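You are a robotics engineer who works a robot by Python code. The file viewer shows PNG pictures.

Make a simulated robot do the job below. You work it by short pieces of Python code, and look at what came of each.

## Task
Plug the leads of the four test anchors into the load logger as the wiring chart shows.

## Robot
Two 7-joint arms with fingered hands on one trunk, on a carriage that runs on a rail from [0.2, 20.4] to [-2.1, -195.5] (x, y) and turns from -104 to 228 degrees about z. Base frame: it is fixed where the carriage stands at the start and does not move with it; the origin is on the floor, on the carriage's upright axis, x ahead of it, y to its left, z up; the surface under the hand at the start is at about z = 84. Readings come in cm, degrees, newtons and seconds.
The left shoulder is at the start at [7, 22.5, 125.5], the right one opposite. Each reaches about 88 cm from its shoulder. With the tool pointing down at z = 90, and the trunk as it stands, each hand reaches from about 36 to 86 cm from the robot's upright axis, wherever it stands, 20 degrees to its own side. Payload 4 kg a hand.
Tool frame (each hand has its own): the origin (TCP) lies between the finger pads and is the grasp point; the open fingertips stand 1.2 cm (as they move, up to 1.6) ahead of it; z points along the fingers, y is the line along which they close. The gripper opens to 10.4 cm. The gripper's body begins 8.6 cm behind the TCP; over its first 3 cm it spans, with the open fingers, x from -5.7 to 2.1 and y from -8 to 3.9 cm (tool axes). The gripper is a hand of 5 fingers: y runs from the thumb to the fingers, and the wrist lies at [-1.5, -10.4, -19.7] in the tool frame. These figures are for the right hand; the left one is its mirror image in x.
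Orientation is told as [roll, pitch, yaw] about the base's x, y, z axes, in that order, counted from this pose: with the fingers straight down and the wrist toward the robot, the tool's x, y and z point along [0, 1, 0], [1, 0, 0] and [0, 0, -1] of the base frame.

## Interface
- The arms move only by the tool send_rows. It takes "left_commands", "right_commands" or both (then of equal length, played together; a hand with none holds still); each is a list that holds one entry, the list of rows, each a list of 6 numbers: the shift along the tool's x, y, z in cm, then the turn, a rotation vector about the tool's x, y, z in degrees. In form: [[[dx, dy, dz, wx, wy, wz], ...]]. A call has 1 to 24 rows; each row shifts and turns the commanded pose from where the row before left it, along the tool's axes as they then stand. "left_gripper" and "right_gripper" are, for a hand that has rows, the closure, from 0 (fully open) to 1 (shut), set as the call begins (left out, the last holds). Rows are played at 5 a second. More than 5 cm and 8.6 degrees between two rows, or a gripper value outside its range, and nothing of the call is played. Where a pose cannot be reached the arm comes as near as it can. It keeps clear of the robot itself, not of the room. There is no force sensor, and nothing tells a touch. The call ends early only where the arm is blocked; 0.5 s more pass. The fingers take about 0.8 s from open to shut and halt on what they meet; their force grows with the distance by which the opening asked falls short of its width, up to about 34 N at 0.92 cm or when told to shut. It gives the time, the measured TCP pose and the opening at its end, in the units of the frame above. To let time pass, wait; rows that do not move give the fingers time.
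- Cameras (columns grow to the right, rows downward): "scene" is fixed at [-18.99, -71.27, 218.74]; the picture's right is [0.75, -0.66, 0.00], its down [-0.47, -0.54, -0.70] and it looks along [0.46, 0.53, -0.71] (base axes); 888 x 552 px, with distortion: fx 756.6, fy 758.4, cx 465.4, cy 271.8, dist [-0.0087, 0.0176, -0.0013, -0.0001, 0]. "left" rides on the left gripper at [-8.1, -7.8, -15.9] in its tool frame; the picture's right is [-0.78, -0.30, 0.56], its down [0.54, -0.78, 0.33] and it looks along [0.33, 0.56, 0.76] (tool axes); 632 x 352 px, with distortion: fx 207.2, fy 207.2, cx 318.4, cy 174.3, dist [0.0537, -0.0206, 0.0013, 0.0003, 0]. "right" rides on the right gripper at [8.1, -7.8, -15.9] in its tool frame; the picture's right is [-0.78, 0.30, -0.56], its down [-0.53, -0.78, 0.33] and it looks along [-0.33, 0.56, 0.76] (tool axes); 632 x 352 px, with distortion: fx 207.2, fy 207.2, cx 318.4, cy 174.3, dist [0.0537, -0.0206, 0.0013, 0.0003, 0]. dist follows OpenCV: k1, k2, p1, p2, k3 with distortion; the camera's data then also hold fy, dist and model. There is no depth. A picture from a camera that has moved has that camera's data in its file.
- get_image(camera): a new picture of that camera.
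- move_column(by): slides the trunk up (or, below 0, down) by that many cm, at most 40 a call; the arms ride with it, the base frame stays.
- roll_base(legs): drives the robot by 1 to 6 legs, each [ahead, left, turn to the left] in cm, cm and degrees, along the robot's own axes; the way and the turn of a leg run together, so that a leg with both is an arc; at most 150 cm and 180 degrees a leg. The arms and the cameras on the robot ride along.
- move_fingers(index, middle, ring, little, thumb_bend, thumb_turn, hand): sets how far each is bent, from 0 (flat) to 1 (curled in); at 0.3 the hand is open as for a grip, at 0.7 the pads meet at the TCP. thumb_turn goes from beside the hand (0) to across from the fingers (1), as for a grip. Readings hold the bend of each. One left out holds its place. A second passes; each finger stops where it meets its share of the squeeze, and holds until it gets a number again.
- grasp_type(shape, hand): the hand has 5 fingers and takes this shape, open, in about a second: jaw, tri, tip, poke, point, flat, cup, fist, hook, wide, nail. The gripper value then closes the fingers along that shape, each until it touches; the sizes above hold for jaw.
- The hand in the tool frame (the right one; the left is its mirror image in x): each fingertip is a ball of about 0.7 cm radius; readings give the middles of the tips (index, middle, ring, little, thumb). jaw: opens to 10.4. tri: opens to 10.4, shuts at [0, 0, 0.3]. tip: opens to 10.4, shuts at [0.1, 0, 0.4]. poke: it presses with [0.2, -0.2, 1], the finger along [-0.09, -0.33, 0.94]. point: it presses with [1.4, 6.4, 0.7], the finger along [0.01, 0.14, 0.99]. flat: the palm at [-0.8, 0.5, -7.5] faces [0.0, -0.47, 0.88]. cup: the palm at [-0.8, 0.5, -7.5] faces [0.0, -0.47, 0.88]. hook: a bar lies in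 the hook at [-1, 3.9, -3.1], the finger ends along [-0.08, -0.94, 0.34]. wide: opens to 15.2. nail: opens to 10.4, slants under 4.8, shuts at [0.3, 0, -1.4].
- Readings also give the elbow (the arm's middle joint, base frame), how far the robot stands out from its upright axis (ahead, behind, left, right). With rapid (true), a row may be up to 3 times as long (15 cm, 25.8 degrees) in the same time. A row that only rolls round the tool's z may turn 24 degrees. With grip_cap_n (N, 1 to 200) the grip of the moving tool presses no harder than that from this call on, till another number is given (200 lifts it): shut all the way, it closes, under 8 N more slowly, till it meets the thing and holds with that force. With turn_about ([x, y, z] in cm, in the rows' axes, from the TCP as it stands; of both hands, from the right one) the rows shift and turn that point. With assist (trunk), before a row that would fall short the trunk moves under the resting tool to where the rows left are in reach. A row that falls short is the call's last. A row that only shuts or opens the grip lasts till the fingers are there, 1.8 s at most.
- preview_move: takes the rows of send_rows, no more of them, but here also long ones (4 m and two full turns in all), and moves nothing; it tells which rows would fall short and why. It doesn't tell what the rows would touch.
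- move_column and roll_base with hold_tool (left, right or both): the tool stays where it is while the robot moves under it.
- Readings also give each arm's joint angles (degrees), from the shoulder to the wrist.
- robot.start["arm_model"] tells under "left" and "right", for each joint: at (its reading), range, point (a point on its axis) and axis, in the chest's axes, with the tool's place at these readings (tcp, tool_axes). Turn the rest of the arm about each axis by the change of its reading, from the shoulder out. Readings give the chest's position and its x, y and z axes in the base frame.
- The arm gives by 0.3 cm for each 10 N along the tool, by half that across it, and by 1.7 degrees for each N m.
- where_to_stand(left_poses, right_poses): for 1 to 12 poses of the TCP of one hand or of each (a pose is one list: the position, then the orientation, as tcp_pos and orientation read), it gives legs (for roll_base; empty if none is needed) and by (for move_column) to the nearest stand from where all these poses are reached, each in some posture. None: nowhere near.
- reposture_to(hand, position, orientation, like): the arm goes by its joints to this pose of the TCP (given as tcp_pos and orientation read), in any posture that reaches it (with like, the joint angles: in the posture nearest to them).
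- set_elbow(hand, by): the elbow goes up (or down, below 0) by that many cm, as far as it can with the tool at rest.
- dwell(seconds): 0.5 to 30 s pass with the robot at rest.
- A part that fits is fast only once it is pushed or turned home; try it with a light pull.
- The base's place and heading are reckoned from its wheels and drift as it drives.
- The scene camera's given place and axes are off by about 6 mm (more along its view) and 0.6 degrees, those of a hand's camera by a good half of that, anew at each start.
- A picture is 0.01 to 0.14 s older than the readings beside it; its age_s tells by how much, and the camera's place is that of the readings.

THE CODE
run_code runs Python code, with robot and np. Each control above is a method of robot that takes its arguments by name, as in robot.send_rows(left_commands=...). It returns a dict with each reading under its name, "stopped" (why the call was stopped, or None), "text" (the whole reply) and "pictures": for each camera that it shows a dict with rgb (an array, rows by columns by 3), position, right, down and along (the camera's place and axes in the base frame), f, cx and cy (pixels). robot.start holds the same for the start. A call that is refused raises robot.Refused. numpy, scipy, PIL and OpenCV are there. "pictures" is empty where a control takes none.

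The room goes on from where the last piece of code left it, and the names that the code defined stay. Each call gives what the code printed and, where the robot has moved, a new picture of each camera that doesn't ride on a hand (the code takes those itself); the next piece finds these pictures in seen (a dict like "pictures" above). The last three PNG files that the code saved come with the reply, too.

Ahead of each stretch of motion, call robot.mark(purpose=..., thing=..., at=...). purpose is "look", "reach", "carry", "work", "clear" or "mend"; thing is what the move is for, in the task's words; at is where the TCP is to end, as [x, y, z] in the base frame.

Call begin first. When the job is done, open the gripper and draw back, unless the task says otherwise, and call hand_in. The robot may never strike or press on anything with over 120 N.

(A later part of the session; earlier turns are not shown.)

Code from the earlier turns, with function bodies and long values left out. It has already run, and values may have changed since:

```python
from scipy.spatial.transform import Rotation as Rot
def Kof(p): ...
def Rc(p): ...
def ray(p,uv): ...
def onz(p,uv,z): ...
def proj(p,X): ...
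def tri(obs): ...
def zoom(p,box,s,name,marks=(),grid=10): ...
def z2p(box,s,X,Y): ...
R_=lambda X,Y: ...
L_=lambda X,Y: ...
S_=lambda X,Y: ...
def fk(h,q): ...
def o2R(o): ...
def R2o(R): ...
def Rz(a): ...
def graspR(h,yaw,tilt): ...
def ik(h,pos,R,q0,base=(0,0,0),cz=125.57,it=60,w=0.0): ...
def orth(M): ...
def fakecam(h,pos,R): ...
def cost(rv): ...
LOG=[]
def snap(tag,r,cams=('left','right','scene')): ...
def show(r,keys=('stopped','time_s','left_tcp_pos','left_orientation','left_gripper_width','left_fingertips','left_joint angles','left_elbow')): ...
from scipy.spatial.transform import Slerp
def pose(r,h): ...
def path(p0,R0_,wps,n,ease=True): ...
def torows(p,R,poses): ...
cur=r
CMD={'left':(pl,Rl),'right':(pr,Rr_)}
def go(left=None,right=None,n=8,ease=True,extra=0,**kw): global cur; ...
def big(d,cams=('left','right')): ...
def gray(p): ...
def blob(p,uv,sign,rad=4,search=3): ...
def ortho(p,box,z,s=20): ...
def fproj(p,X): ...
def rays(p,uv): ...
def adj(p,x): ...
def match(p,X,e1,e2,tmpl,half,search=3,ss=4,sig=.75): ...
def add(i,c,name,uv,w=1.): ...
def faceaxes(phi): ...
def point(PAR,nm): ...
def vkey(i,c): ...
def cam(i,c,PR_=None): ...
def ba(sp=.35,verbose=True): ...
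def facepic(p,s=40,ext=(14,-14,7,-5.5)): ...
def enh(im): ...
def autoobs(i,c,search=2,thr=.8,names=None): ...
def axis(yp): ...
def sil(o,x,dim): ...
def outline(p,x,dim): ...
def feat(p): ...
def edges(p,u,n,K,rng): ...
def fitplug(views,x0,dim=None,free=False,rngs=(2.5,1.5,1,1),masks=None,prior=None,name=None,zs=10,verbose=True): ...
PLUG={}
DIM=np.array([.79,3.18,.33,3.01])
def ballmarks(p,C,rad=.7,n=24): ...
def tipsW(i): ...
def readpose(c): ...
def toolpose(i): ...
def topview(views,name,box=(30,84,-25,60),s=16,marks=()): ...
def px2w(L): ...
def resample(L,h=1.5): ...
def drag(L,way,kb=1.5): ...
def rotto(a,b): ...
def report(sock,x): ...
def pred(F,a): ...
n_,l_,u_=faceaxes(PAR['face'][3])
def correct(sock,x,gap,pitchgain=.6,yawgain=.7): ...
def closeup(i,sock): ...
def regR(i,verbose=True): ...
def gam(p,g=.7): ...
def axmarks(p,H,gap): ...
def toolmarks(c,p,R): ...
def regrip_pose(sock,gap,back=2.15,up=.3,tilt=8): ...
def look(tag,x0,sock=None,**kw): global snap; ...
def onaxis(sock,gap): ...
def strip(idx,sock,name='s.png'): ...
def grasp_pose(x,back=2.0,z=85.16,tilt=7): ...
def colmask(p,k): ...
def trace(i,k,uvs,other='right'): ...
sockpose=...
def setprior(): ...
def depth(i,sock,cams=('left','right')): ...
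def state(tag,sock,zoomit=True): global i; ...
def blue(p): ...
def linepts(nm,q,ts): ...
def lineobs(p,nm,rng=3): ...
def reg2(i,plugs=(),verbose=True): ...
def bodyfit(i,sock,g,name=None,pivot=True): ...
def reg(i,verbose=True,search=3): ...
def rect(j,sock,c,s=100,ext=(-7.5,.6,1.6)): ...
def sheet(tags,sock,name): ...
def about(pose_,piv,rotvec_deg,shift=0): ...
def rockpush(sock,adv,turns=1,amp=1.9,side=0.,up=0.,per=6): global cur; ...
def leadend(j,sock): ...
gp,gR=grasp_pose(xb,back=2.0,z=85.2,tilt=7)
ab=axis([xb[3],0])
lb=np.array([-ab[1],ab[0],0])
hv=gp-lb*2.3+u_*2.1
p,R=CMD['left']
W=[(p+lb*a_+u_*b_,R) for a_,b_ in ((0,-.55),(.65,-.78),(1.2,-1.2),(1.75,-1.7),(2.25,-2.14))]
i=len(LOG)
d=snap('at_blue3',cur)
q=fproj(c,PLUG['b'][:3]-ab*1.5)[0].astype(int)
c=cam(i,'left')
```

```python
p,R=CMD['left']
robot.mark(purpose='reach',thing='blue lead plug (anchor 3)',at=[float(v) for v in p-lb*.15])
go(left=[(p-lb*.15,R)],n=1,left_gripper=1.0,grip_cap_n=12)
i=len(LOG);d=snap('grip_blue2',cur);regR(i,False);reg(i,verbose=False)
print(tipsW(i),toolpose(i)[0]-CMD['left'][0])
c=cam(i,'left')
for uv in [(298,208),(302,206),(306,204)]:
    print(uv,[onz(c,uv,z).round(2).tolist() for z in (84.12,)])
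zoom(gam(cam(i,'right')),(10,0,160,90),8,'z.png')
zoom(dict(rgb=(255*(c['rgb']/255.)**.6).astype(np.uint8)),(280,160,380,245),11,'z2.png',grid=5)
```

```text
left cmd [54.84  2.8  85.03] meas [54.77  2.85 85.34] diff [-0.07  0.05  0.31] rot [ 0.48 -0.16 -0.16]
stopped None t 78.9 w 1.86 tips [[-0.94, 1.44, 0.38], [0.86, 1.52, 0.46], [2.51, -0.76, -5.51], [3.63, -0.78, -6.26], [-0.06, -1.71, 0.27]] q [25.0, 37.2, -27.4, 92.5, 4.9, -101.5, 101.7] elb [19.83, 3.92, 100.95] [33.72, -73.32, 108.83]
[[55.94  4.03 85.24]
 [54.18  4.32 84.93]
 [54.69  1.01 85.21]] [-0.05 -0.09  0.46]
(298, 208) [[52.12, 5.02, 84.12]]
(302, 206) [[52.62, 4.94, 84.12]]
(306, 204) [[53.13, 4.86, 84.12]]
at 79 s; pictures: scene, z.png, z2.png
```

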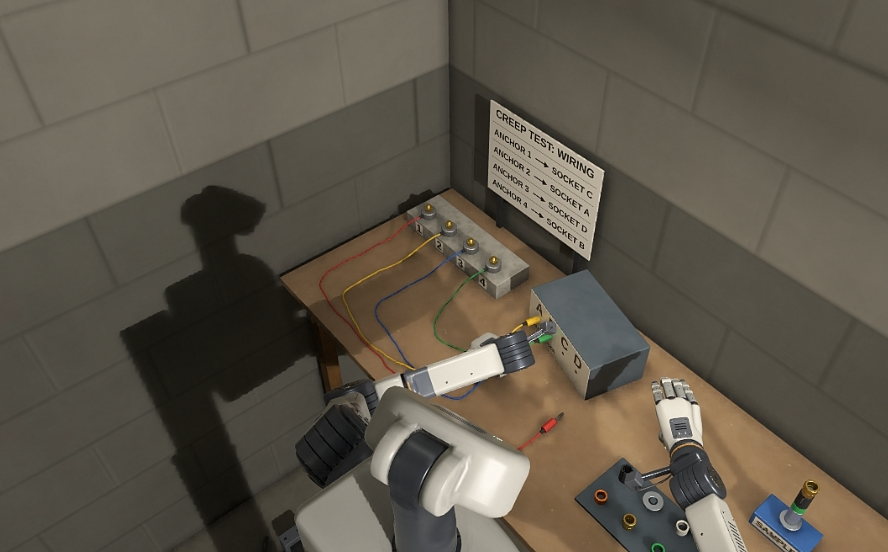

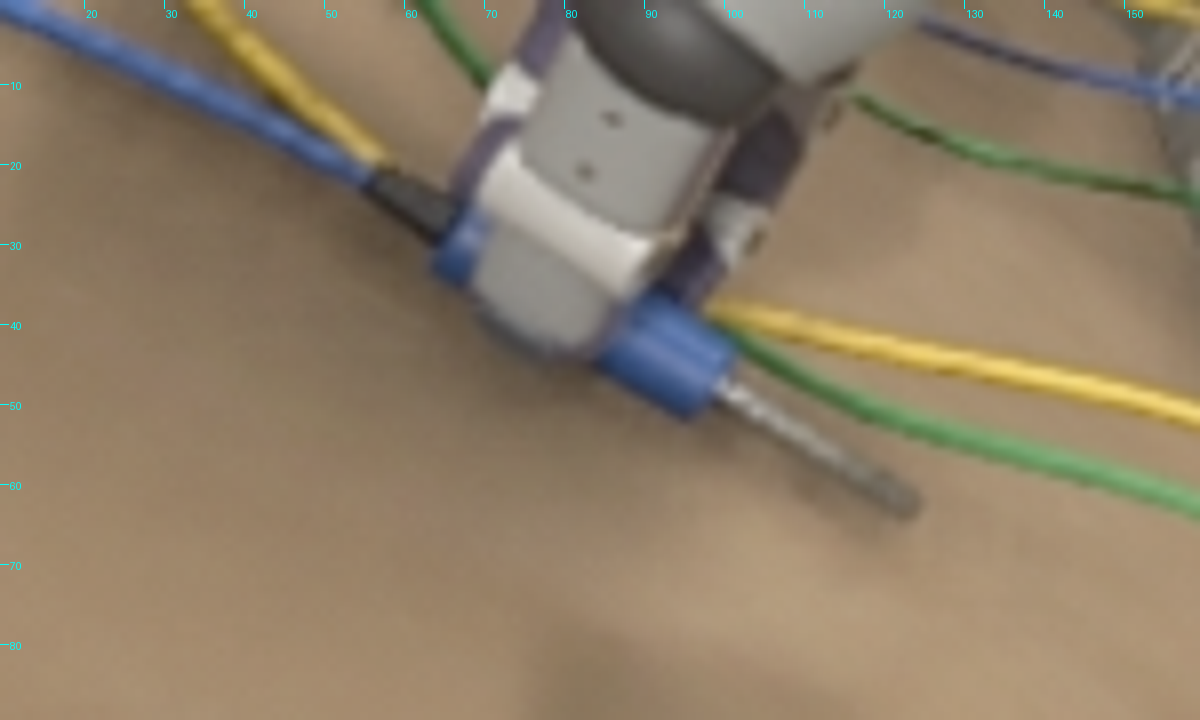

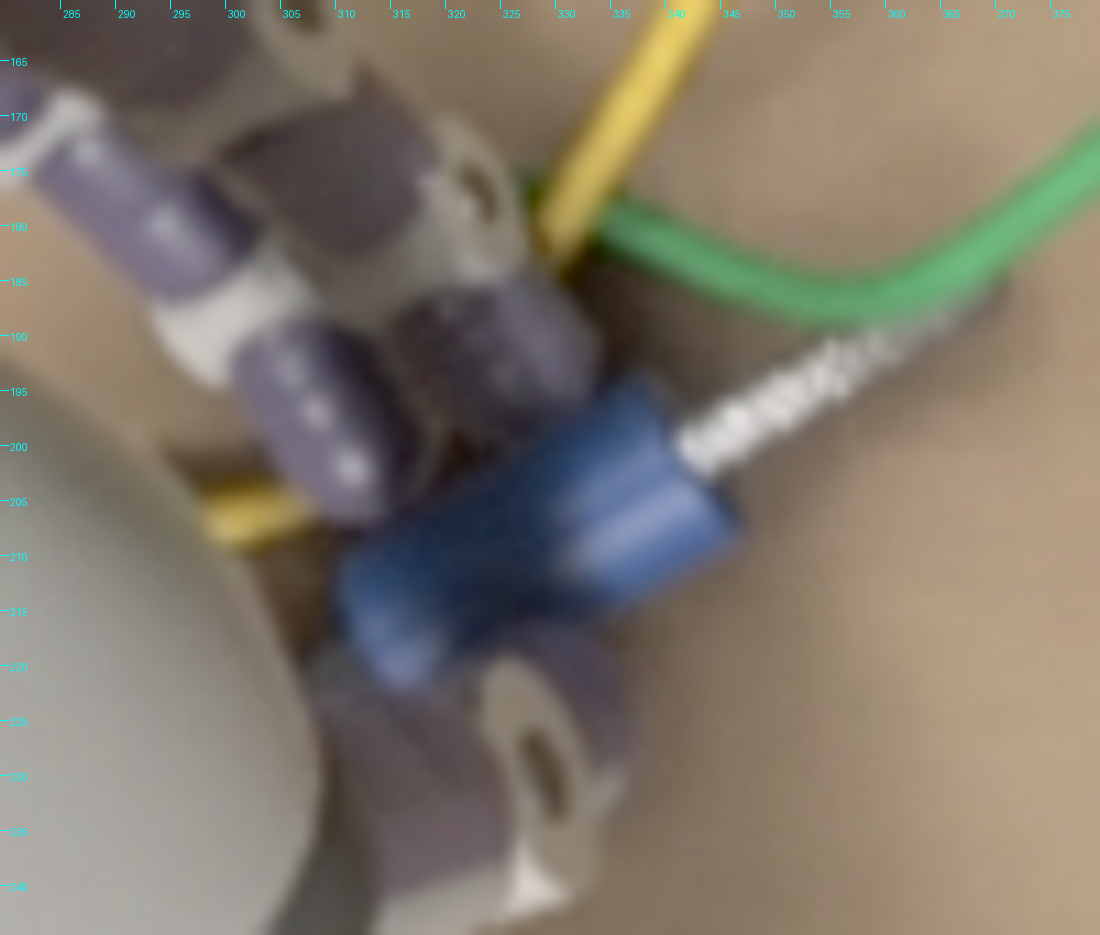

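```python
p,R=CMD['left']
tgt=p-lb*3.6+u_*.27
robot.mark(purpose='mend',thing='blue lead plug: draw it clear of the yellow and green leads',at=[float(v) for v in tgt])
go(left=[(p+u_*.55-lb*.25,R),(p+u_*.85-lb*1.3,R),(p+u_*.75-lb*2.9,R),(tgt,R)],n=7)
i=len(LOG);d=snap('blue_clear',cur);regR(i,False);reg(i,verbose=False)
print(tipsW(i),toolpose(i)[0]-CMD['left'][0])
c=cam(i,'left')
zoom(gam(cam(i,'right')),(10,0,160,90),8,'z.png')
zoom(dict(rgb=(255*(c['rgb']/255.)**.6).astype(np.uint8)),(270,140,390,245),9,'z2.png',grid=5)
```

```text
left cmd [54.48 -0.78 85.3 ] meas [54.27 -1.04 85.5 ] diff [-0.21 -0.26  0.2 ] rot [ 0.27 -0.23 -0.06]
stopped None t 80.7 w 0.94 tips [[-1.06, 1.0, 0.36], [0.79, 1.2, 0.38], [2.48, -0.53, -6.47], [3.67, -0.62, -7.04], [0.07, -1.39, 0.28]] q [25.7, 34.5, -30.2, 94.8, 3.5, -105.3, 104.4] elb [20.46, 2.6, 100.89] [33.78, -73.2, 108.92]
[[55.62 -0.18 85.32]
 [53.82  0.23 85.07]
 [54.21 -2.42 85.25]] [-0.07 -0.27  0.24]
at 81 s; pictures: scene, z.png, z2.png
```

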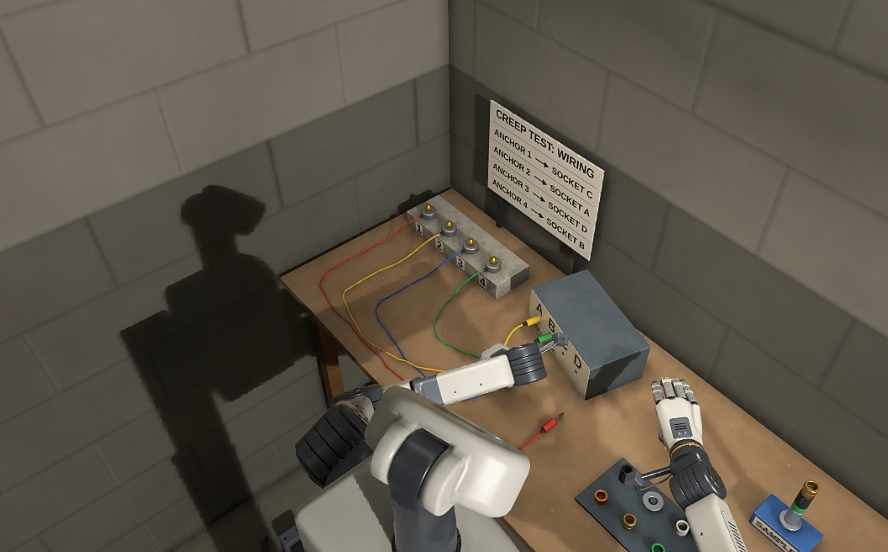

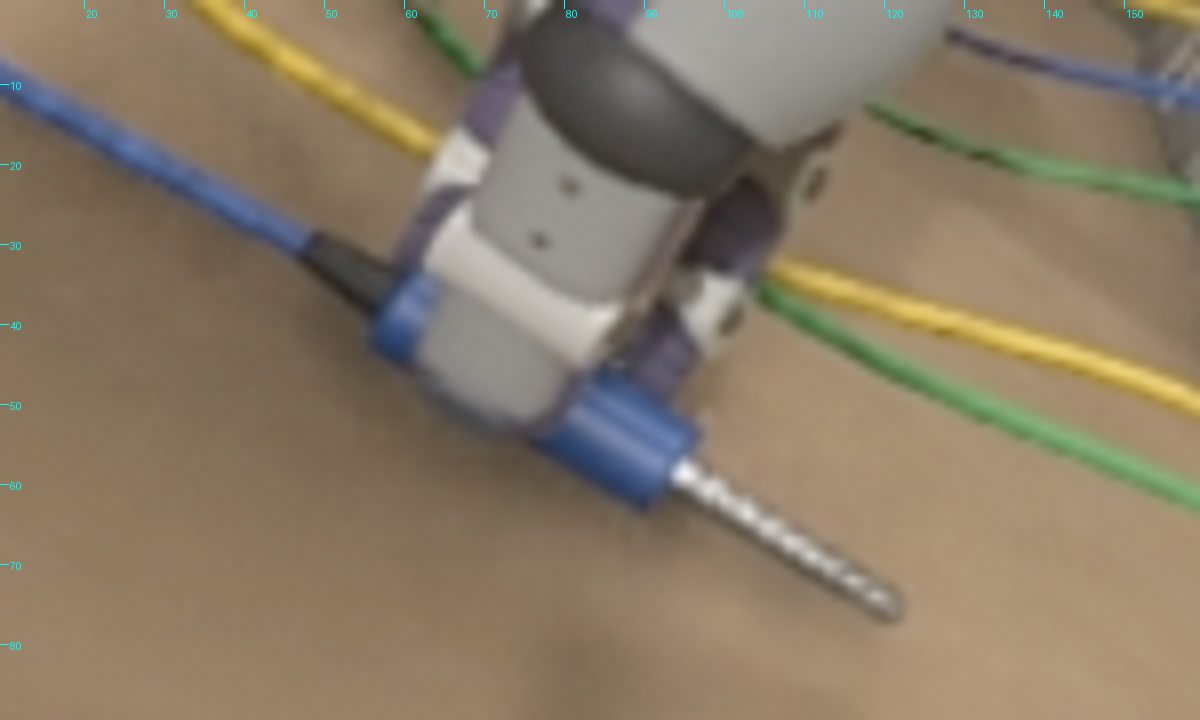

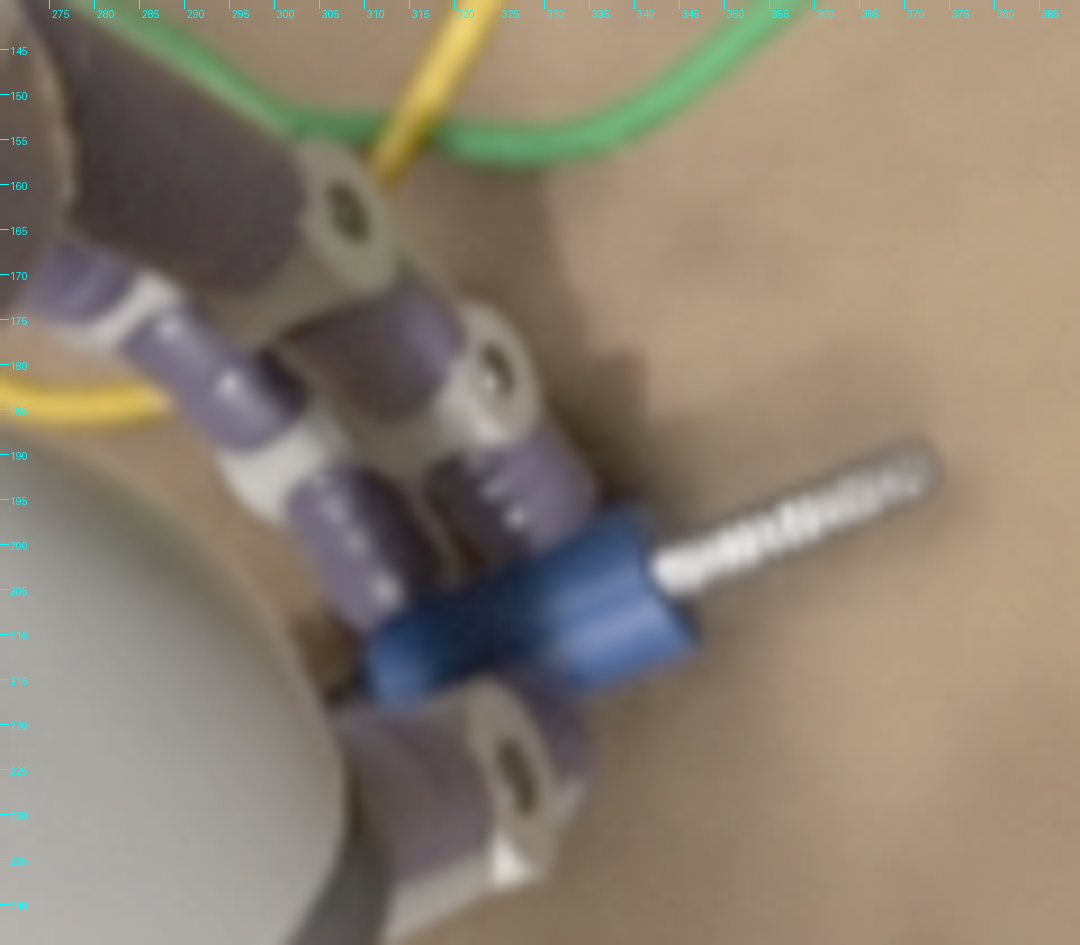

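```python
tw=tipsW(i);p_,R_t=toolpose(i)
def ballmask(c,balls):
    def m(u,K):
        D=rays(c,u);bad=np.zeros(len(u),bool)
        for C,rad in balls: bad|=np.linalg.norm(np.cross(C-c['position'],D),axis=1)<rad
        return bad
    return m
def handmasks(i):
    tw=tipsW(i);p_,R_t=toolpose(i);th=[(tw[2]-R_t[:,2]*t-R_t[:,1]*t*.2,1.0+.1*t) for t in(0,.5,1,1.5,2)]
    return [ballmask(cam(i,'left'),th+[(tw[0],.6),(tw[1],.6)]),ballmask(cam(i,'right'),th)]
x=fitplug([cam(i,'left'),cam(i,'right')],[56.45,-1.45,84.85,-12,0],masks=handmasks(i),name='f.png',rngs=(2.5,1.5,1,1))
a=axis(x[3:5]);lft=np.cross(u_,a);lft/=np.linalg.norm(lft);upv=np.cross(a,lft)
print([(np.array([a,lft,upv])@(t-x[:3])).round(2) for t in tw])
```

```text
plug [56.38 -1.57 84.74 -9.59 -1.05] sd [0.01 0.01 0.01 0.34 0.4 ] n 95 med 0.25094565504334304
[array([-0.99,  1.24,  0.56]), array([-2.83,  1.35,  0.27]), array([-2.  , -1.2 ,  0.47])]
at 81 s; pictures: f.png
```

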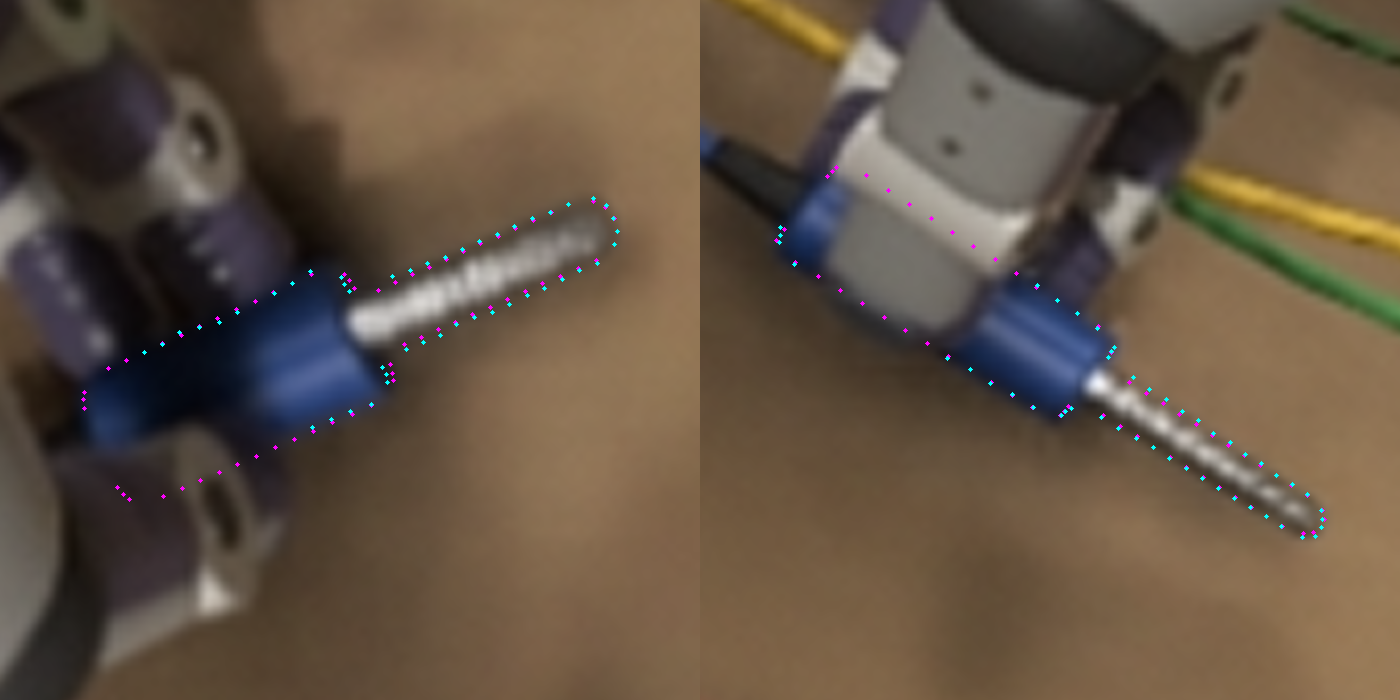

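```python
p,R=CMD['left']
robot.mark(purpose='mend',thing='blue lead plug: seat the grip at its axis',at=[float(v) for v in p-u_*.41])
go(left=[(p-u_*.04,R),(p-u_*.41,R)],n=3,left_gripper=0.76)
go(left=[CMD['left']],n=1,extra=2,left_gripper=1.0,grip_cap_n=14)
i=len(LOG);d=snap('grip_blue3',cur);regR(i,False);reg(i,verbose=False)
tw=tipsW(i);p_,R_t=toolpose(i);print(tw,p_-CMD['left'][0])
x=fitplug([cam(i,'left'),cam(i,'right')],x,masks=handmasks(i),name='f.png',rngs=(2.5,1.5,1,1))
def inhand(x,tw):
    a=axis(x[3:5]);lft=np.cross(u_,a);lft/=np.linalg.norm(lft);upv=np.cross(a,lft)
    print('tips along/left/up of plug front',[(np.array([a,lft,upv])@(t-x[:3])).round(2).tolist() for t in tw])
inhand(x,tw)
```

```text
left cmd [54.48 -0.78 84.89] meas [54.33 -0.88 85.13] diff [-0.15 -0.1   0.24] rot [ 0.21  0.08 -0.16]
stopped None t 81.8 w 2.68 tips [[-0.87, 2.04, 0.39], [0.94, 2.0, 0.37], [2.52, -0.73, -5.97], [3.71, -0.74, -6.53], [0.11, -2.1, 0.34]] q [25.6, 34.4, -30.2, 94.3, 3.5, -104.9, 104.4] elb [20.35, 2.5, 100.46] [33.72, -73.16, 109.13]
left cmd [54.48 -0.78 84.89] meas [54.37 -0.82 85.21] diff [-0.11 -0.04  0.32] rot [ 0.2  -0.02 -0.16]
stopped None t 83.1 w 2.12 tips [[-0.8, 1.44, 0.26], [0.81, 1.66, 0.22], [2.49, -0.67, -6.4], [3.62, -0.67, -6.95], [-0.07, -1.08, 0.12]] q [25.6, 34.4, -30.2, 94.3, 3.5, -104.8, 104.4] elb [20.35, 2.5, 100.46] [33.72, -73.16, 109.13]
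[[55.44  0.4  85.05]
 [53.88  0.81 84.9 ]
 [54.4  -2.01 85.1 ]] [-0.03 -0.15  0.32]
plug [ 56.37  -1.2   84.73 -13.95  -1.3 ] sd [0.01 0.02 0.02 0.44 0.43] n 92 med 0.2569479443968485
tips along/left/up of plug front [[-1.3, 1.33, 0.29], [-2.91, 1.35, 0.1], [-1.72, -1.26, 0.32]]
at 83 s; pictures: scene, f.png
```

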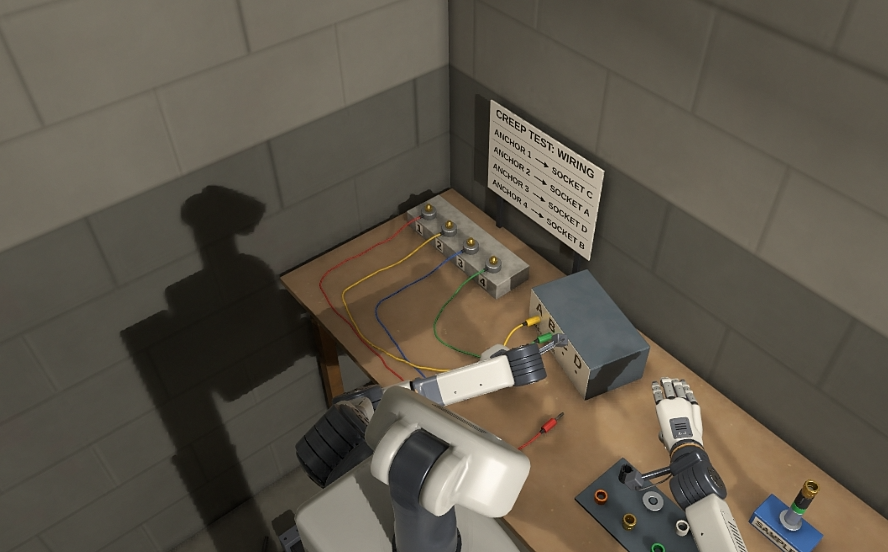

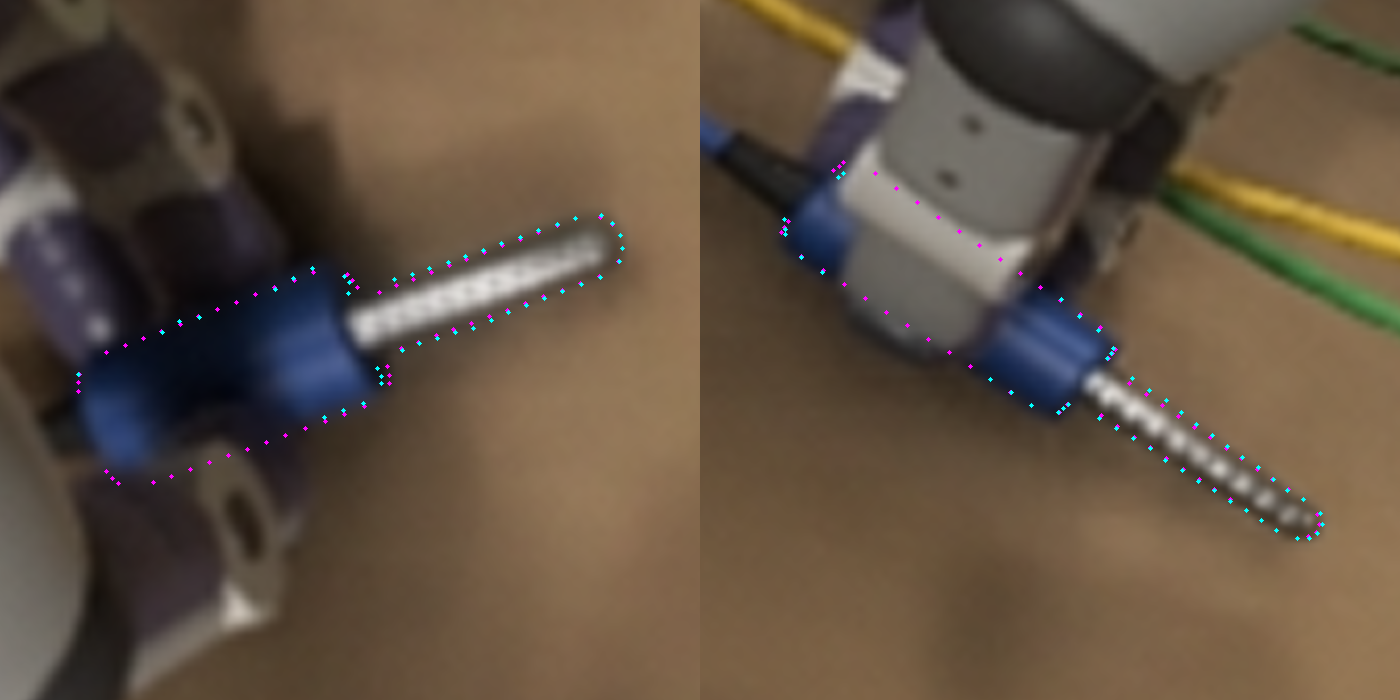

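```python
F=R_t.T@(x[:3]-p_);a=R_t.T@axis(x[3:5]);print(F,np.degrees([np.arctan2(a[1],-a[0]),np.arctan2(a[2],-a[0])]))
for j,e in enumerate(LOG):
    if 'F' in e: print(e['tag'],e['F'].round(2),np.degrees([np.arctan2(e['a'][1],-e['a'][0]),np.arctan2(e['a'][2],-e['a'][0])]).round(1),[e['r']['left_fingertips'][k] for k in (0,1,4)])
p,R=CMD['left'];t3=sockpose('D',F,a,2.5);t0=sockpose('D',F,a,-3.8);print(t3[0],t0[0])
W=[(p+u_*1.3-lb*.2,R),(np.r_[55.6,-5,88.8],Slerp([0,1],Rot.from_matrix([R,t3[1]]))(.6).as_matrix()),t3]
r=robot.preview_move(left_commands=[torows(p,R,path(p,R,W,10)+path(*t3,[t0],4))]);print(r['text'])
```

```text
[-1.87 -0.04  0.71] [-7.12  8.28]
grip_blue [-1.7  -0.27  1.01] [ 1.8 13. ] [[-0.81, 1.21, 0.42], [0.8, 1.11, 0.4], [-0.01, -1.86, 0.29]]
at_green [-1.7  -0.16  1.04] [ 1.9 13.4] [[-0.79, 2.41, 0.44], [0.78, 2.38, 0.26], [0.09, -2.5, 0.3]]
grip_green [-1.7  -0.17  1.03] [ 1.8 13.2] [[-0.86, 1.06, 0.41], [0.78, 1.04, 0.24], [-0.18, -1.39, 0.22]]
pre_B [-1.81 -0.18  1.11] [ 1.3 14.8] [[-0.86, 1.02, 0.28], [0.48, 1.06, 0.29], [-0.18, -1.39, 0.22]]
mouth_B [-1.77 -0.01  1.19] [ 6.5 16.6] [[-0.72, 0.99, 0.29], [0.73, 0.94, 0.33], [-0.22, -1.43, 0.27]]
mouth_B2 [-1.78 -0.03  1.18] [ 7.3 16.9] [[-0.72, 0.99, 0.29], [0.73, 0.94, 0.33], [-0.22, -1.43, 0.27]]
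mouth_B3 [-1.71 -0.    1.21] [ 5.1 16.5] [[-0.96, 0.97, 0.35], [0.98, 0.95, 0.34], [0.0, -1.47, 0.35]]
in_B [-1.69 -0.1   1.15] [ 5.9 14.8] [[-0.96, 1.08, 0.41], [0.98, 0.95, 0.34], [0.0, -1.47, 0.35]]
home_B [-0.94 -0.07  1.32] [12.1 16.8] [[-0.78, 0.71, 0.32], [0.8, 0.9, 0.27], [0.35, -1.43, 0.18]]
regrip_B [-2.06 -0.43  0.55] [-6.9  5.8] [[-0.86, 2.21, 0.42], [0.86, 2.2, 0.36], [0.1, -2.32, 0.3]]
regrip_B2 [-2.01 -0.46  0.48] [-0.5  6.6] [[-0.76, 0.77, 0.39], [0.82, 0.8, 0.37], [-0.01, -1.68, 0.25]]
push_B2 [-1.97 -0.52  0.54] [-0.1  6.1] [[-0.99, 0.59, 0.31], [0.87, 0.61, 0.4], [0.1, -1.66, 0.33]]
pull_B [-2.08 -0.45  0.58] [0.6 8.5] [[-0.99, 0.73, 0.29], [0.87, 0.61, 0.4], [-0.06, -1.73, 0.31]]
at_yellow [-1.86 -0.28  0.75] [2.6 9.1] [[-0.93, 2.24, 0.39], [0.85, 2.22, 0.35], [-0.02, -2.45, 0.25]]
grip_yellow [-1.85 -0.45  0.79] [-1.2  8.1] [[-0.89, 0.99, 0.59], [0.9, 1.23, 0.41], [0.01, -1.63, 0.36]]
pre_A [-1.92 -0.42  0.82] [-3.4  9.6] [[-1.0, 0.94, 0.44], [0.87, 1.09, 0.29], [0.01, -1.54, 0.26]]
mouth_A [-1.87 -0.35  1.  ] [-1.5 14.2] [[-1.0, 0.94, 0.44], [0.87, 1.09, 0.29], [0.01, -1.54, 0.26]]
mouth_A2 [-1.94 -0.5   0.66] [-3.  10.4] [[-1.0, 0.94, 0.44], [0.87, 1.09, 0.29], [0.01, -1.54, 0.26]]
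mouth_A3 [-1.91 -0.48  0.71] [-3.4  9.3] [[-1.0, 0.94, 0.44], [0.87, 1.09, 0.29], [0.01, -1.54, 0.26]]
in_A [-2.28 -0.62  0.75] [-5.7 10.7] [[-0.94, 0.91, 0.41], [0.94, 1.12, 0.26], [0.06, -1.54, 0.23]]
[58.26 -9.12 89.24] [ 64.31 -10.86  89.24]
every row is in reach
left fingertips at the last pose, as now bent (base frame): [[65.2, -9.7, 89.2], [63.6, -9.2, 89.0], [60.7, -11.0, 95.3], [59.6, -11.0, 95.7], [64.1, -12.1, 89.3]]
at 83 s; pictures: scene
```

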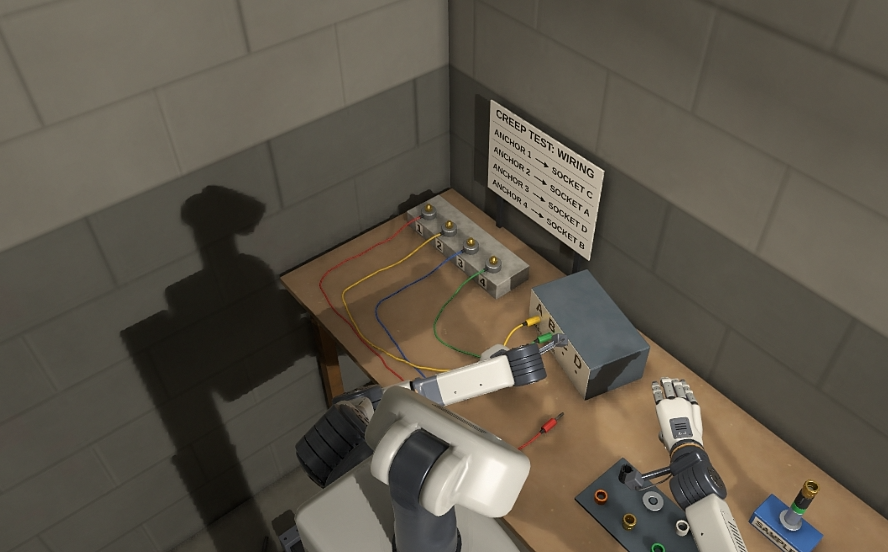

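```python
F1=np.array([-1.88,-.25,.78]);a1=np.array([-1,np.tan(np.radians(-4)),np.tan(np.radians(9))]);a1/=np.linalg.norm(a1)
t3=sockpose('D',F1,a1,2.2)
W=[(p+u_*1.3-lb*.2,R),(np.r_[55.7,-5,88.8],Slerp([0,1],Rot.from_matrix([R,t3[1]]))(.6).as_matrix()),t3]
robot.mark(purpose='carry',thing='blue lead plug (anchor 3) to socket D',at=[float(v) for v in t3[0]])
go(left=W,n=10)
i,x,F,a=look('pre_D',pred(F1,a1),'D',v=True,rngs=(3,2,1.25,1,1))
inhand(x,tipsW(i));big(LOG[i],('left',))
```

```text
left cmd [58.59 -8.89 89.29] meas [58.36 -9.03 89.34] diff [-0.23 -0.14  0.05] rot [0.18 0.06 0.27]
stopped None t 85.4 w 1.67 tips [[-0.79, 1.38, 0.35], [0.96, 1.61, 0.33], [2.46, -0.48, -6.51], [3.77, -0.47, -7.02], [-0.18, -1.09, 0.27]] q [34.7, 26.2, -35.9, 92.9, 0.9, -109.8, 102.9] elb [25.34, -1.83, 100.87] [33.72, -73.16, 109.13]
reg [ 0.15  0.07 -0.09  0.07  0.02  0.02] {'LD': 0.02, 's2': 0.4, 's9': 0.32, 's10': 0.38}
tool [58.52 -9.19 89.28] vs cmd (in,left,up) [ 0.02 -0.3  -0.01] rot [0.17 0.03 0.35] nobs 4
plug [ 60.4   -9.78  88.93 -17.34  -0.28] sd [0.01 0.01 0.02 0.39 0.47] n 83 med 0.23953581749597727
in hand: front [-1.87 -0.2   0.65] yaw/pitch in tool [-5.7   9.26]
tip (in,left,up) [-2.29 -0.06 -0.03] front [-5.3   0.01 -0.01] yaw err -1.32 pitch -0.28
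trunk pushed (in,left,up) [-0.02  0.02  0.  ] [-0.33, -38.34, 125.58]
tips along/left/up of plug front [[-1.27, 1.46, 0.12], [-3.01, 1.52, -0.14], [-1.64, -1.06, 0.1]]
at 85 s; pictures: scene, p.png, c.png, l.png
```

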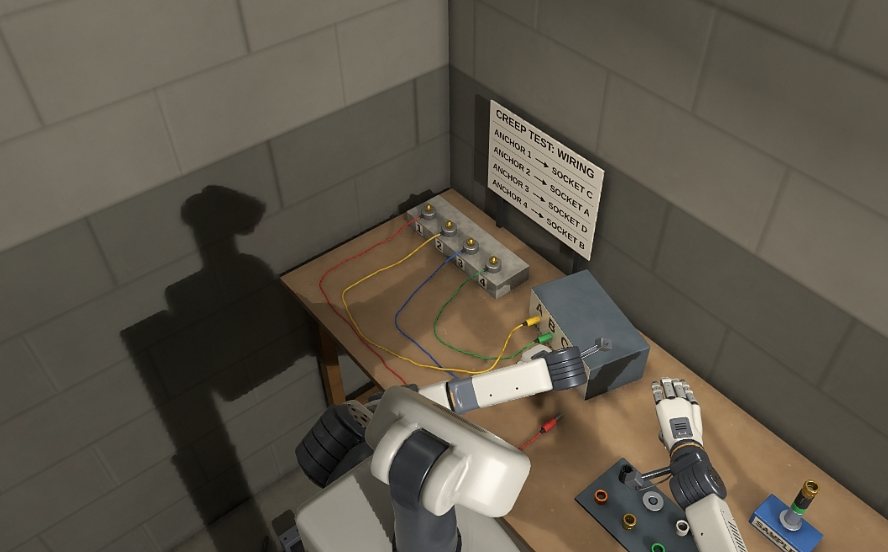

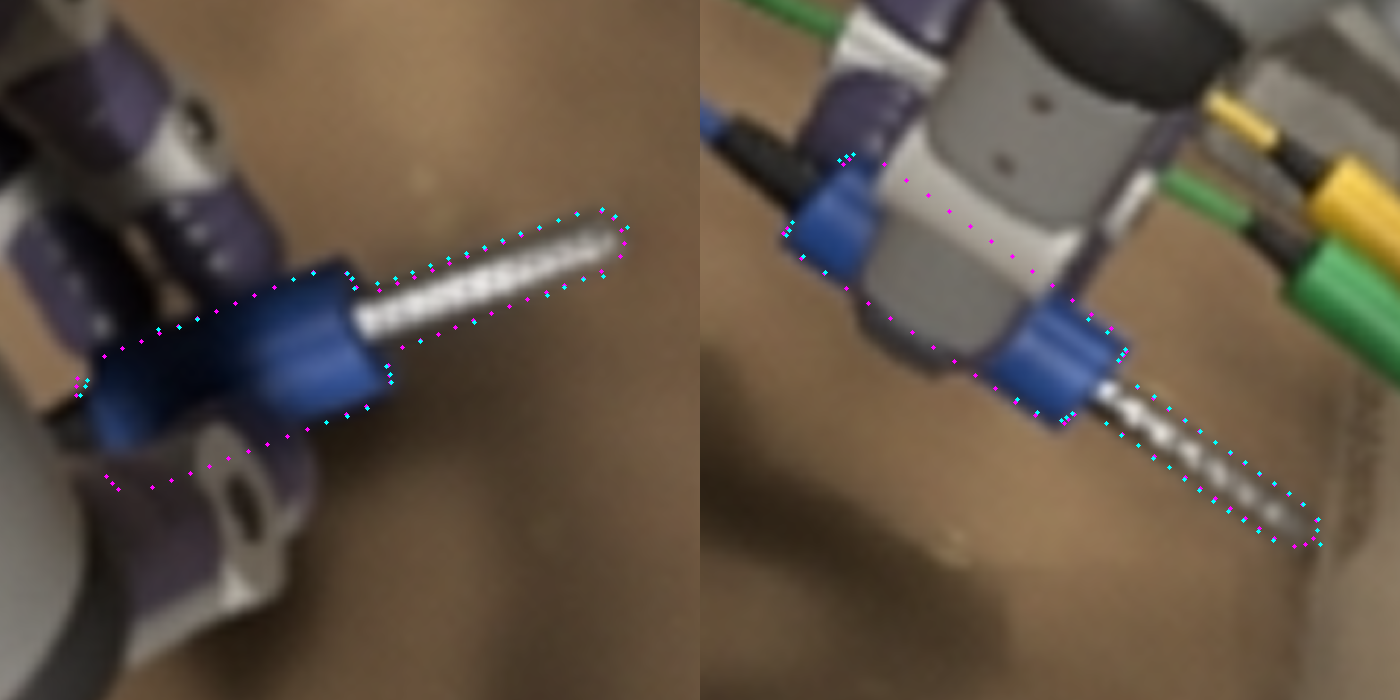

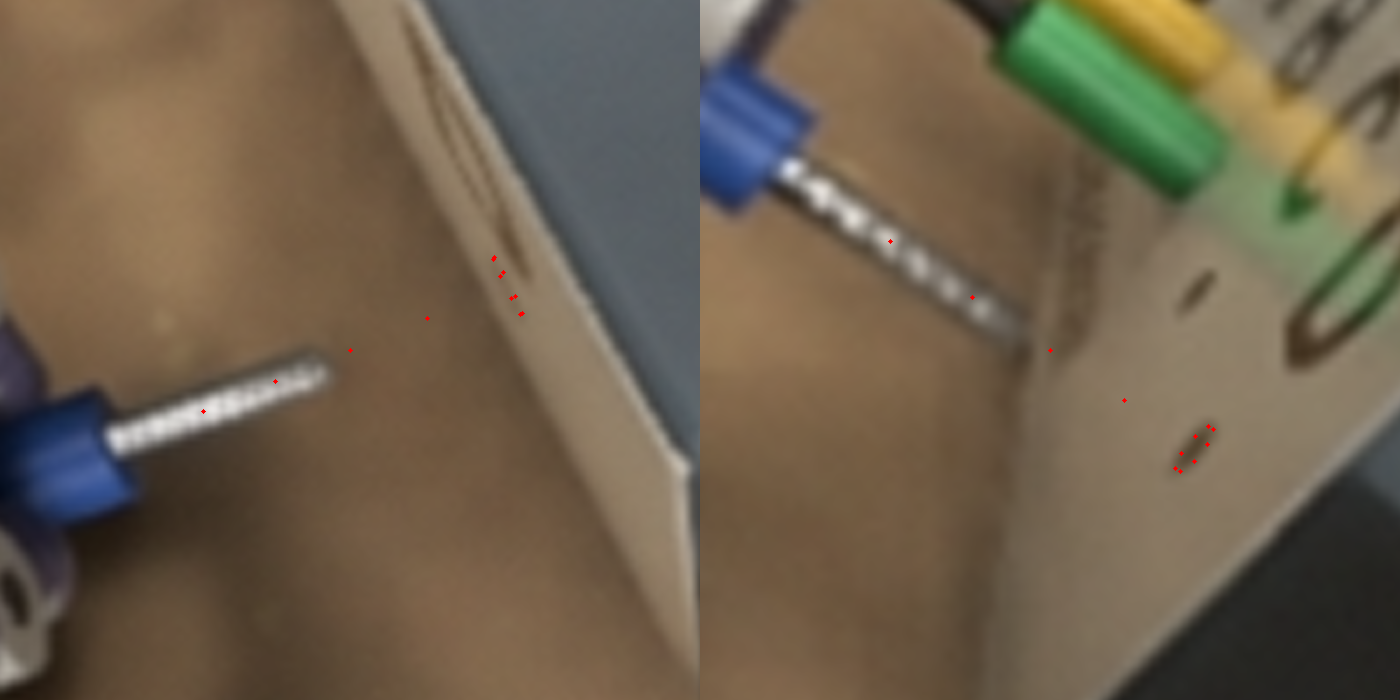

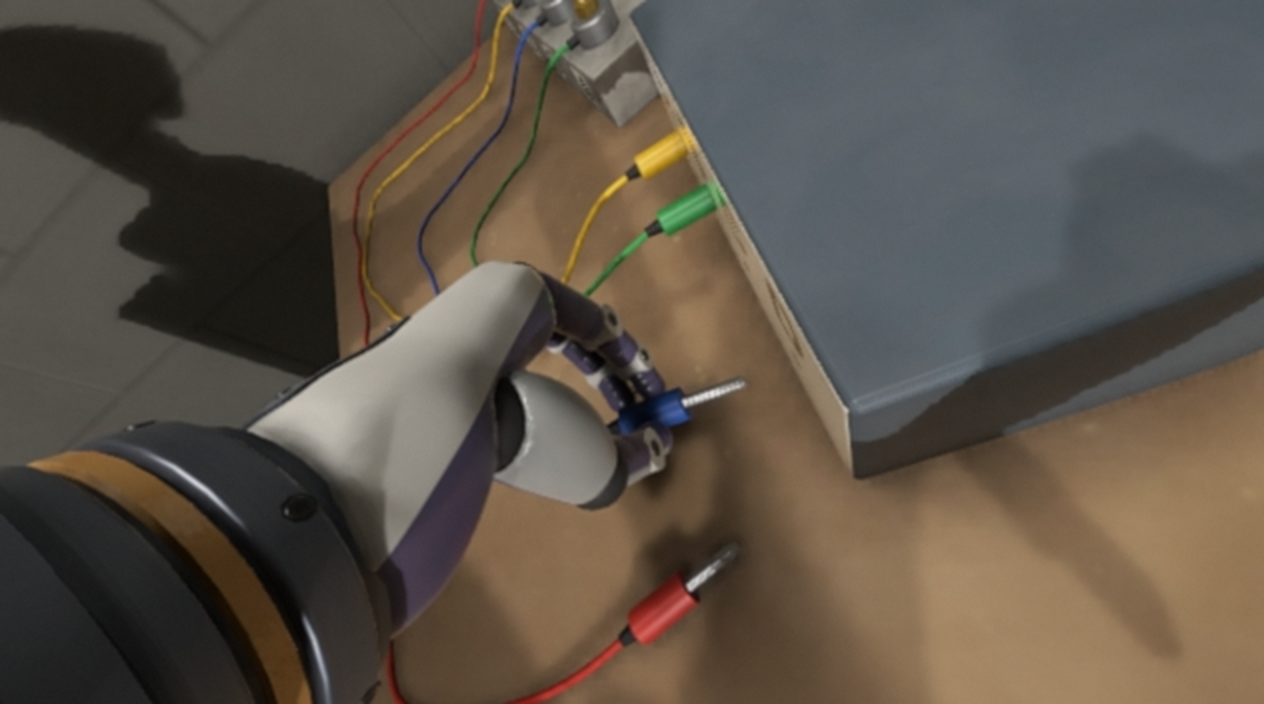

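```python
t=correct('D',x,0.8,pitchgain=.5,yawgain=0.)
t=(t[0]+l_*.1,t[1])
robot.mark(purpose='carry',thing='blue lead plug (anchor 3) to socket D',at=[float(v) for v in t[0]])
go(left=[t],n=6,extra=2,left_gripper=1.0,grip_cap_n=32)
i,x,F,a=look('mouth_D',pred(F+[0,-.15,0],a),'D',v=True,rngs=(2.5,1.5,1,1))
inhand(x,tipsW(i));sheet(['pre_D','mouth_D'],'D','x.png')
```

```text
left cmd [60.06 -9.15 89.3 ] meas [59.94 -9.21 89.38] diff [-0.12 -0.06  0.08] rot [0.23 0.19 0.27]
stopped None t 87.1 w 1.19 tips [[-1.05, 1.18, 0.33], [1.1, 1.3, 0.27], [2.49, -0.37, -6.49], [3.77, -0.47, -7.02], [-0.1, -0.73, 0.07]] q [36.6, 24.8, -36.1, 89.2, 0.6, -108.3, 102.2] elb [26.18, -2.58, 101.21] [33.45, -73.03, 108.98]
reg [ 0.06  0.11 -0.01 -0.03  0.02  0.03] {'s2': 0.3, 's9': 0.29, 's10': 0.18}
tool [60.13 -9.45 89.38] vs cmd (in,left,up) [ 0.15 -0.26  0.07] rot [ 0.26 -0.07  0.56] nobs 3
plug [61.93 -9.75 88.56 -9.81 -6.03] sd [0.01 0.01 0.01 0.5  0.5 ] n 83 med 0.2761721378125443
in hand: front [-1.67  0.06  1.1 ] yaw/pitch in tool [ 1.73 15.27]
tip (in,left,up) [-0.85  0.78 -0.7 ] front [-3.83  0.46 -0.38] yaw err 6.21 pitch -6.03
trunk pushed (in,left,up) [-0.05 -0.01 -0.07] [-0.32, -38.33, 125.58]
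tips along/left/up of plug front [[-0.77, 1.14, 0.59], [-2.86, 1.33, 0.08], [-1.81, -0.74, 0.58]]
at 87 s; pictures: scene, p.png, c.png, x.png
```

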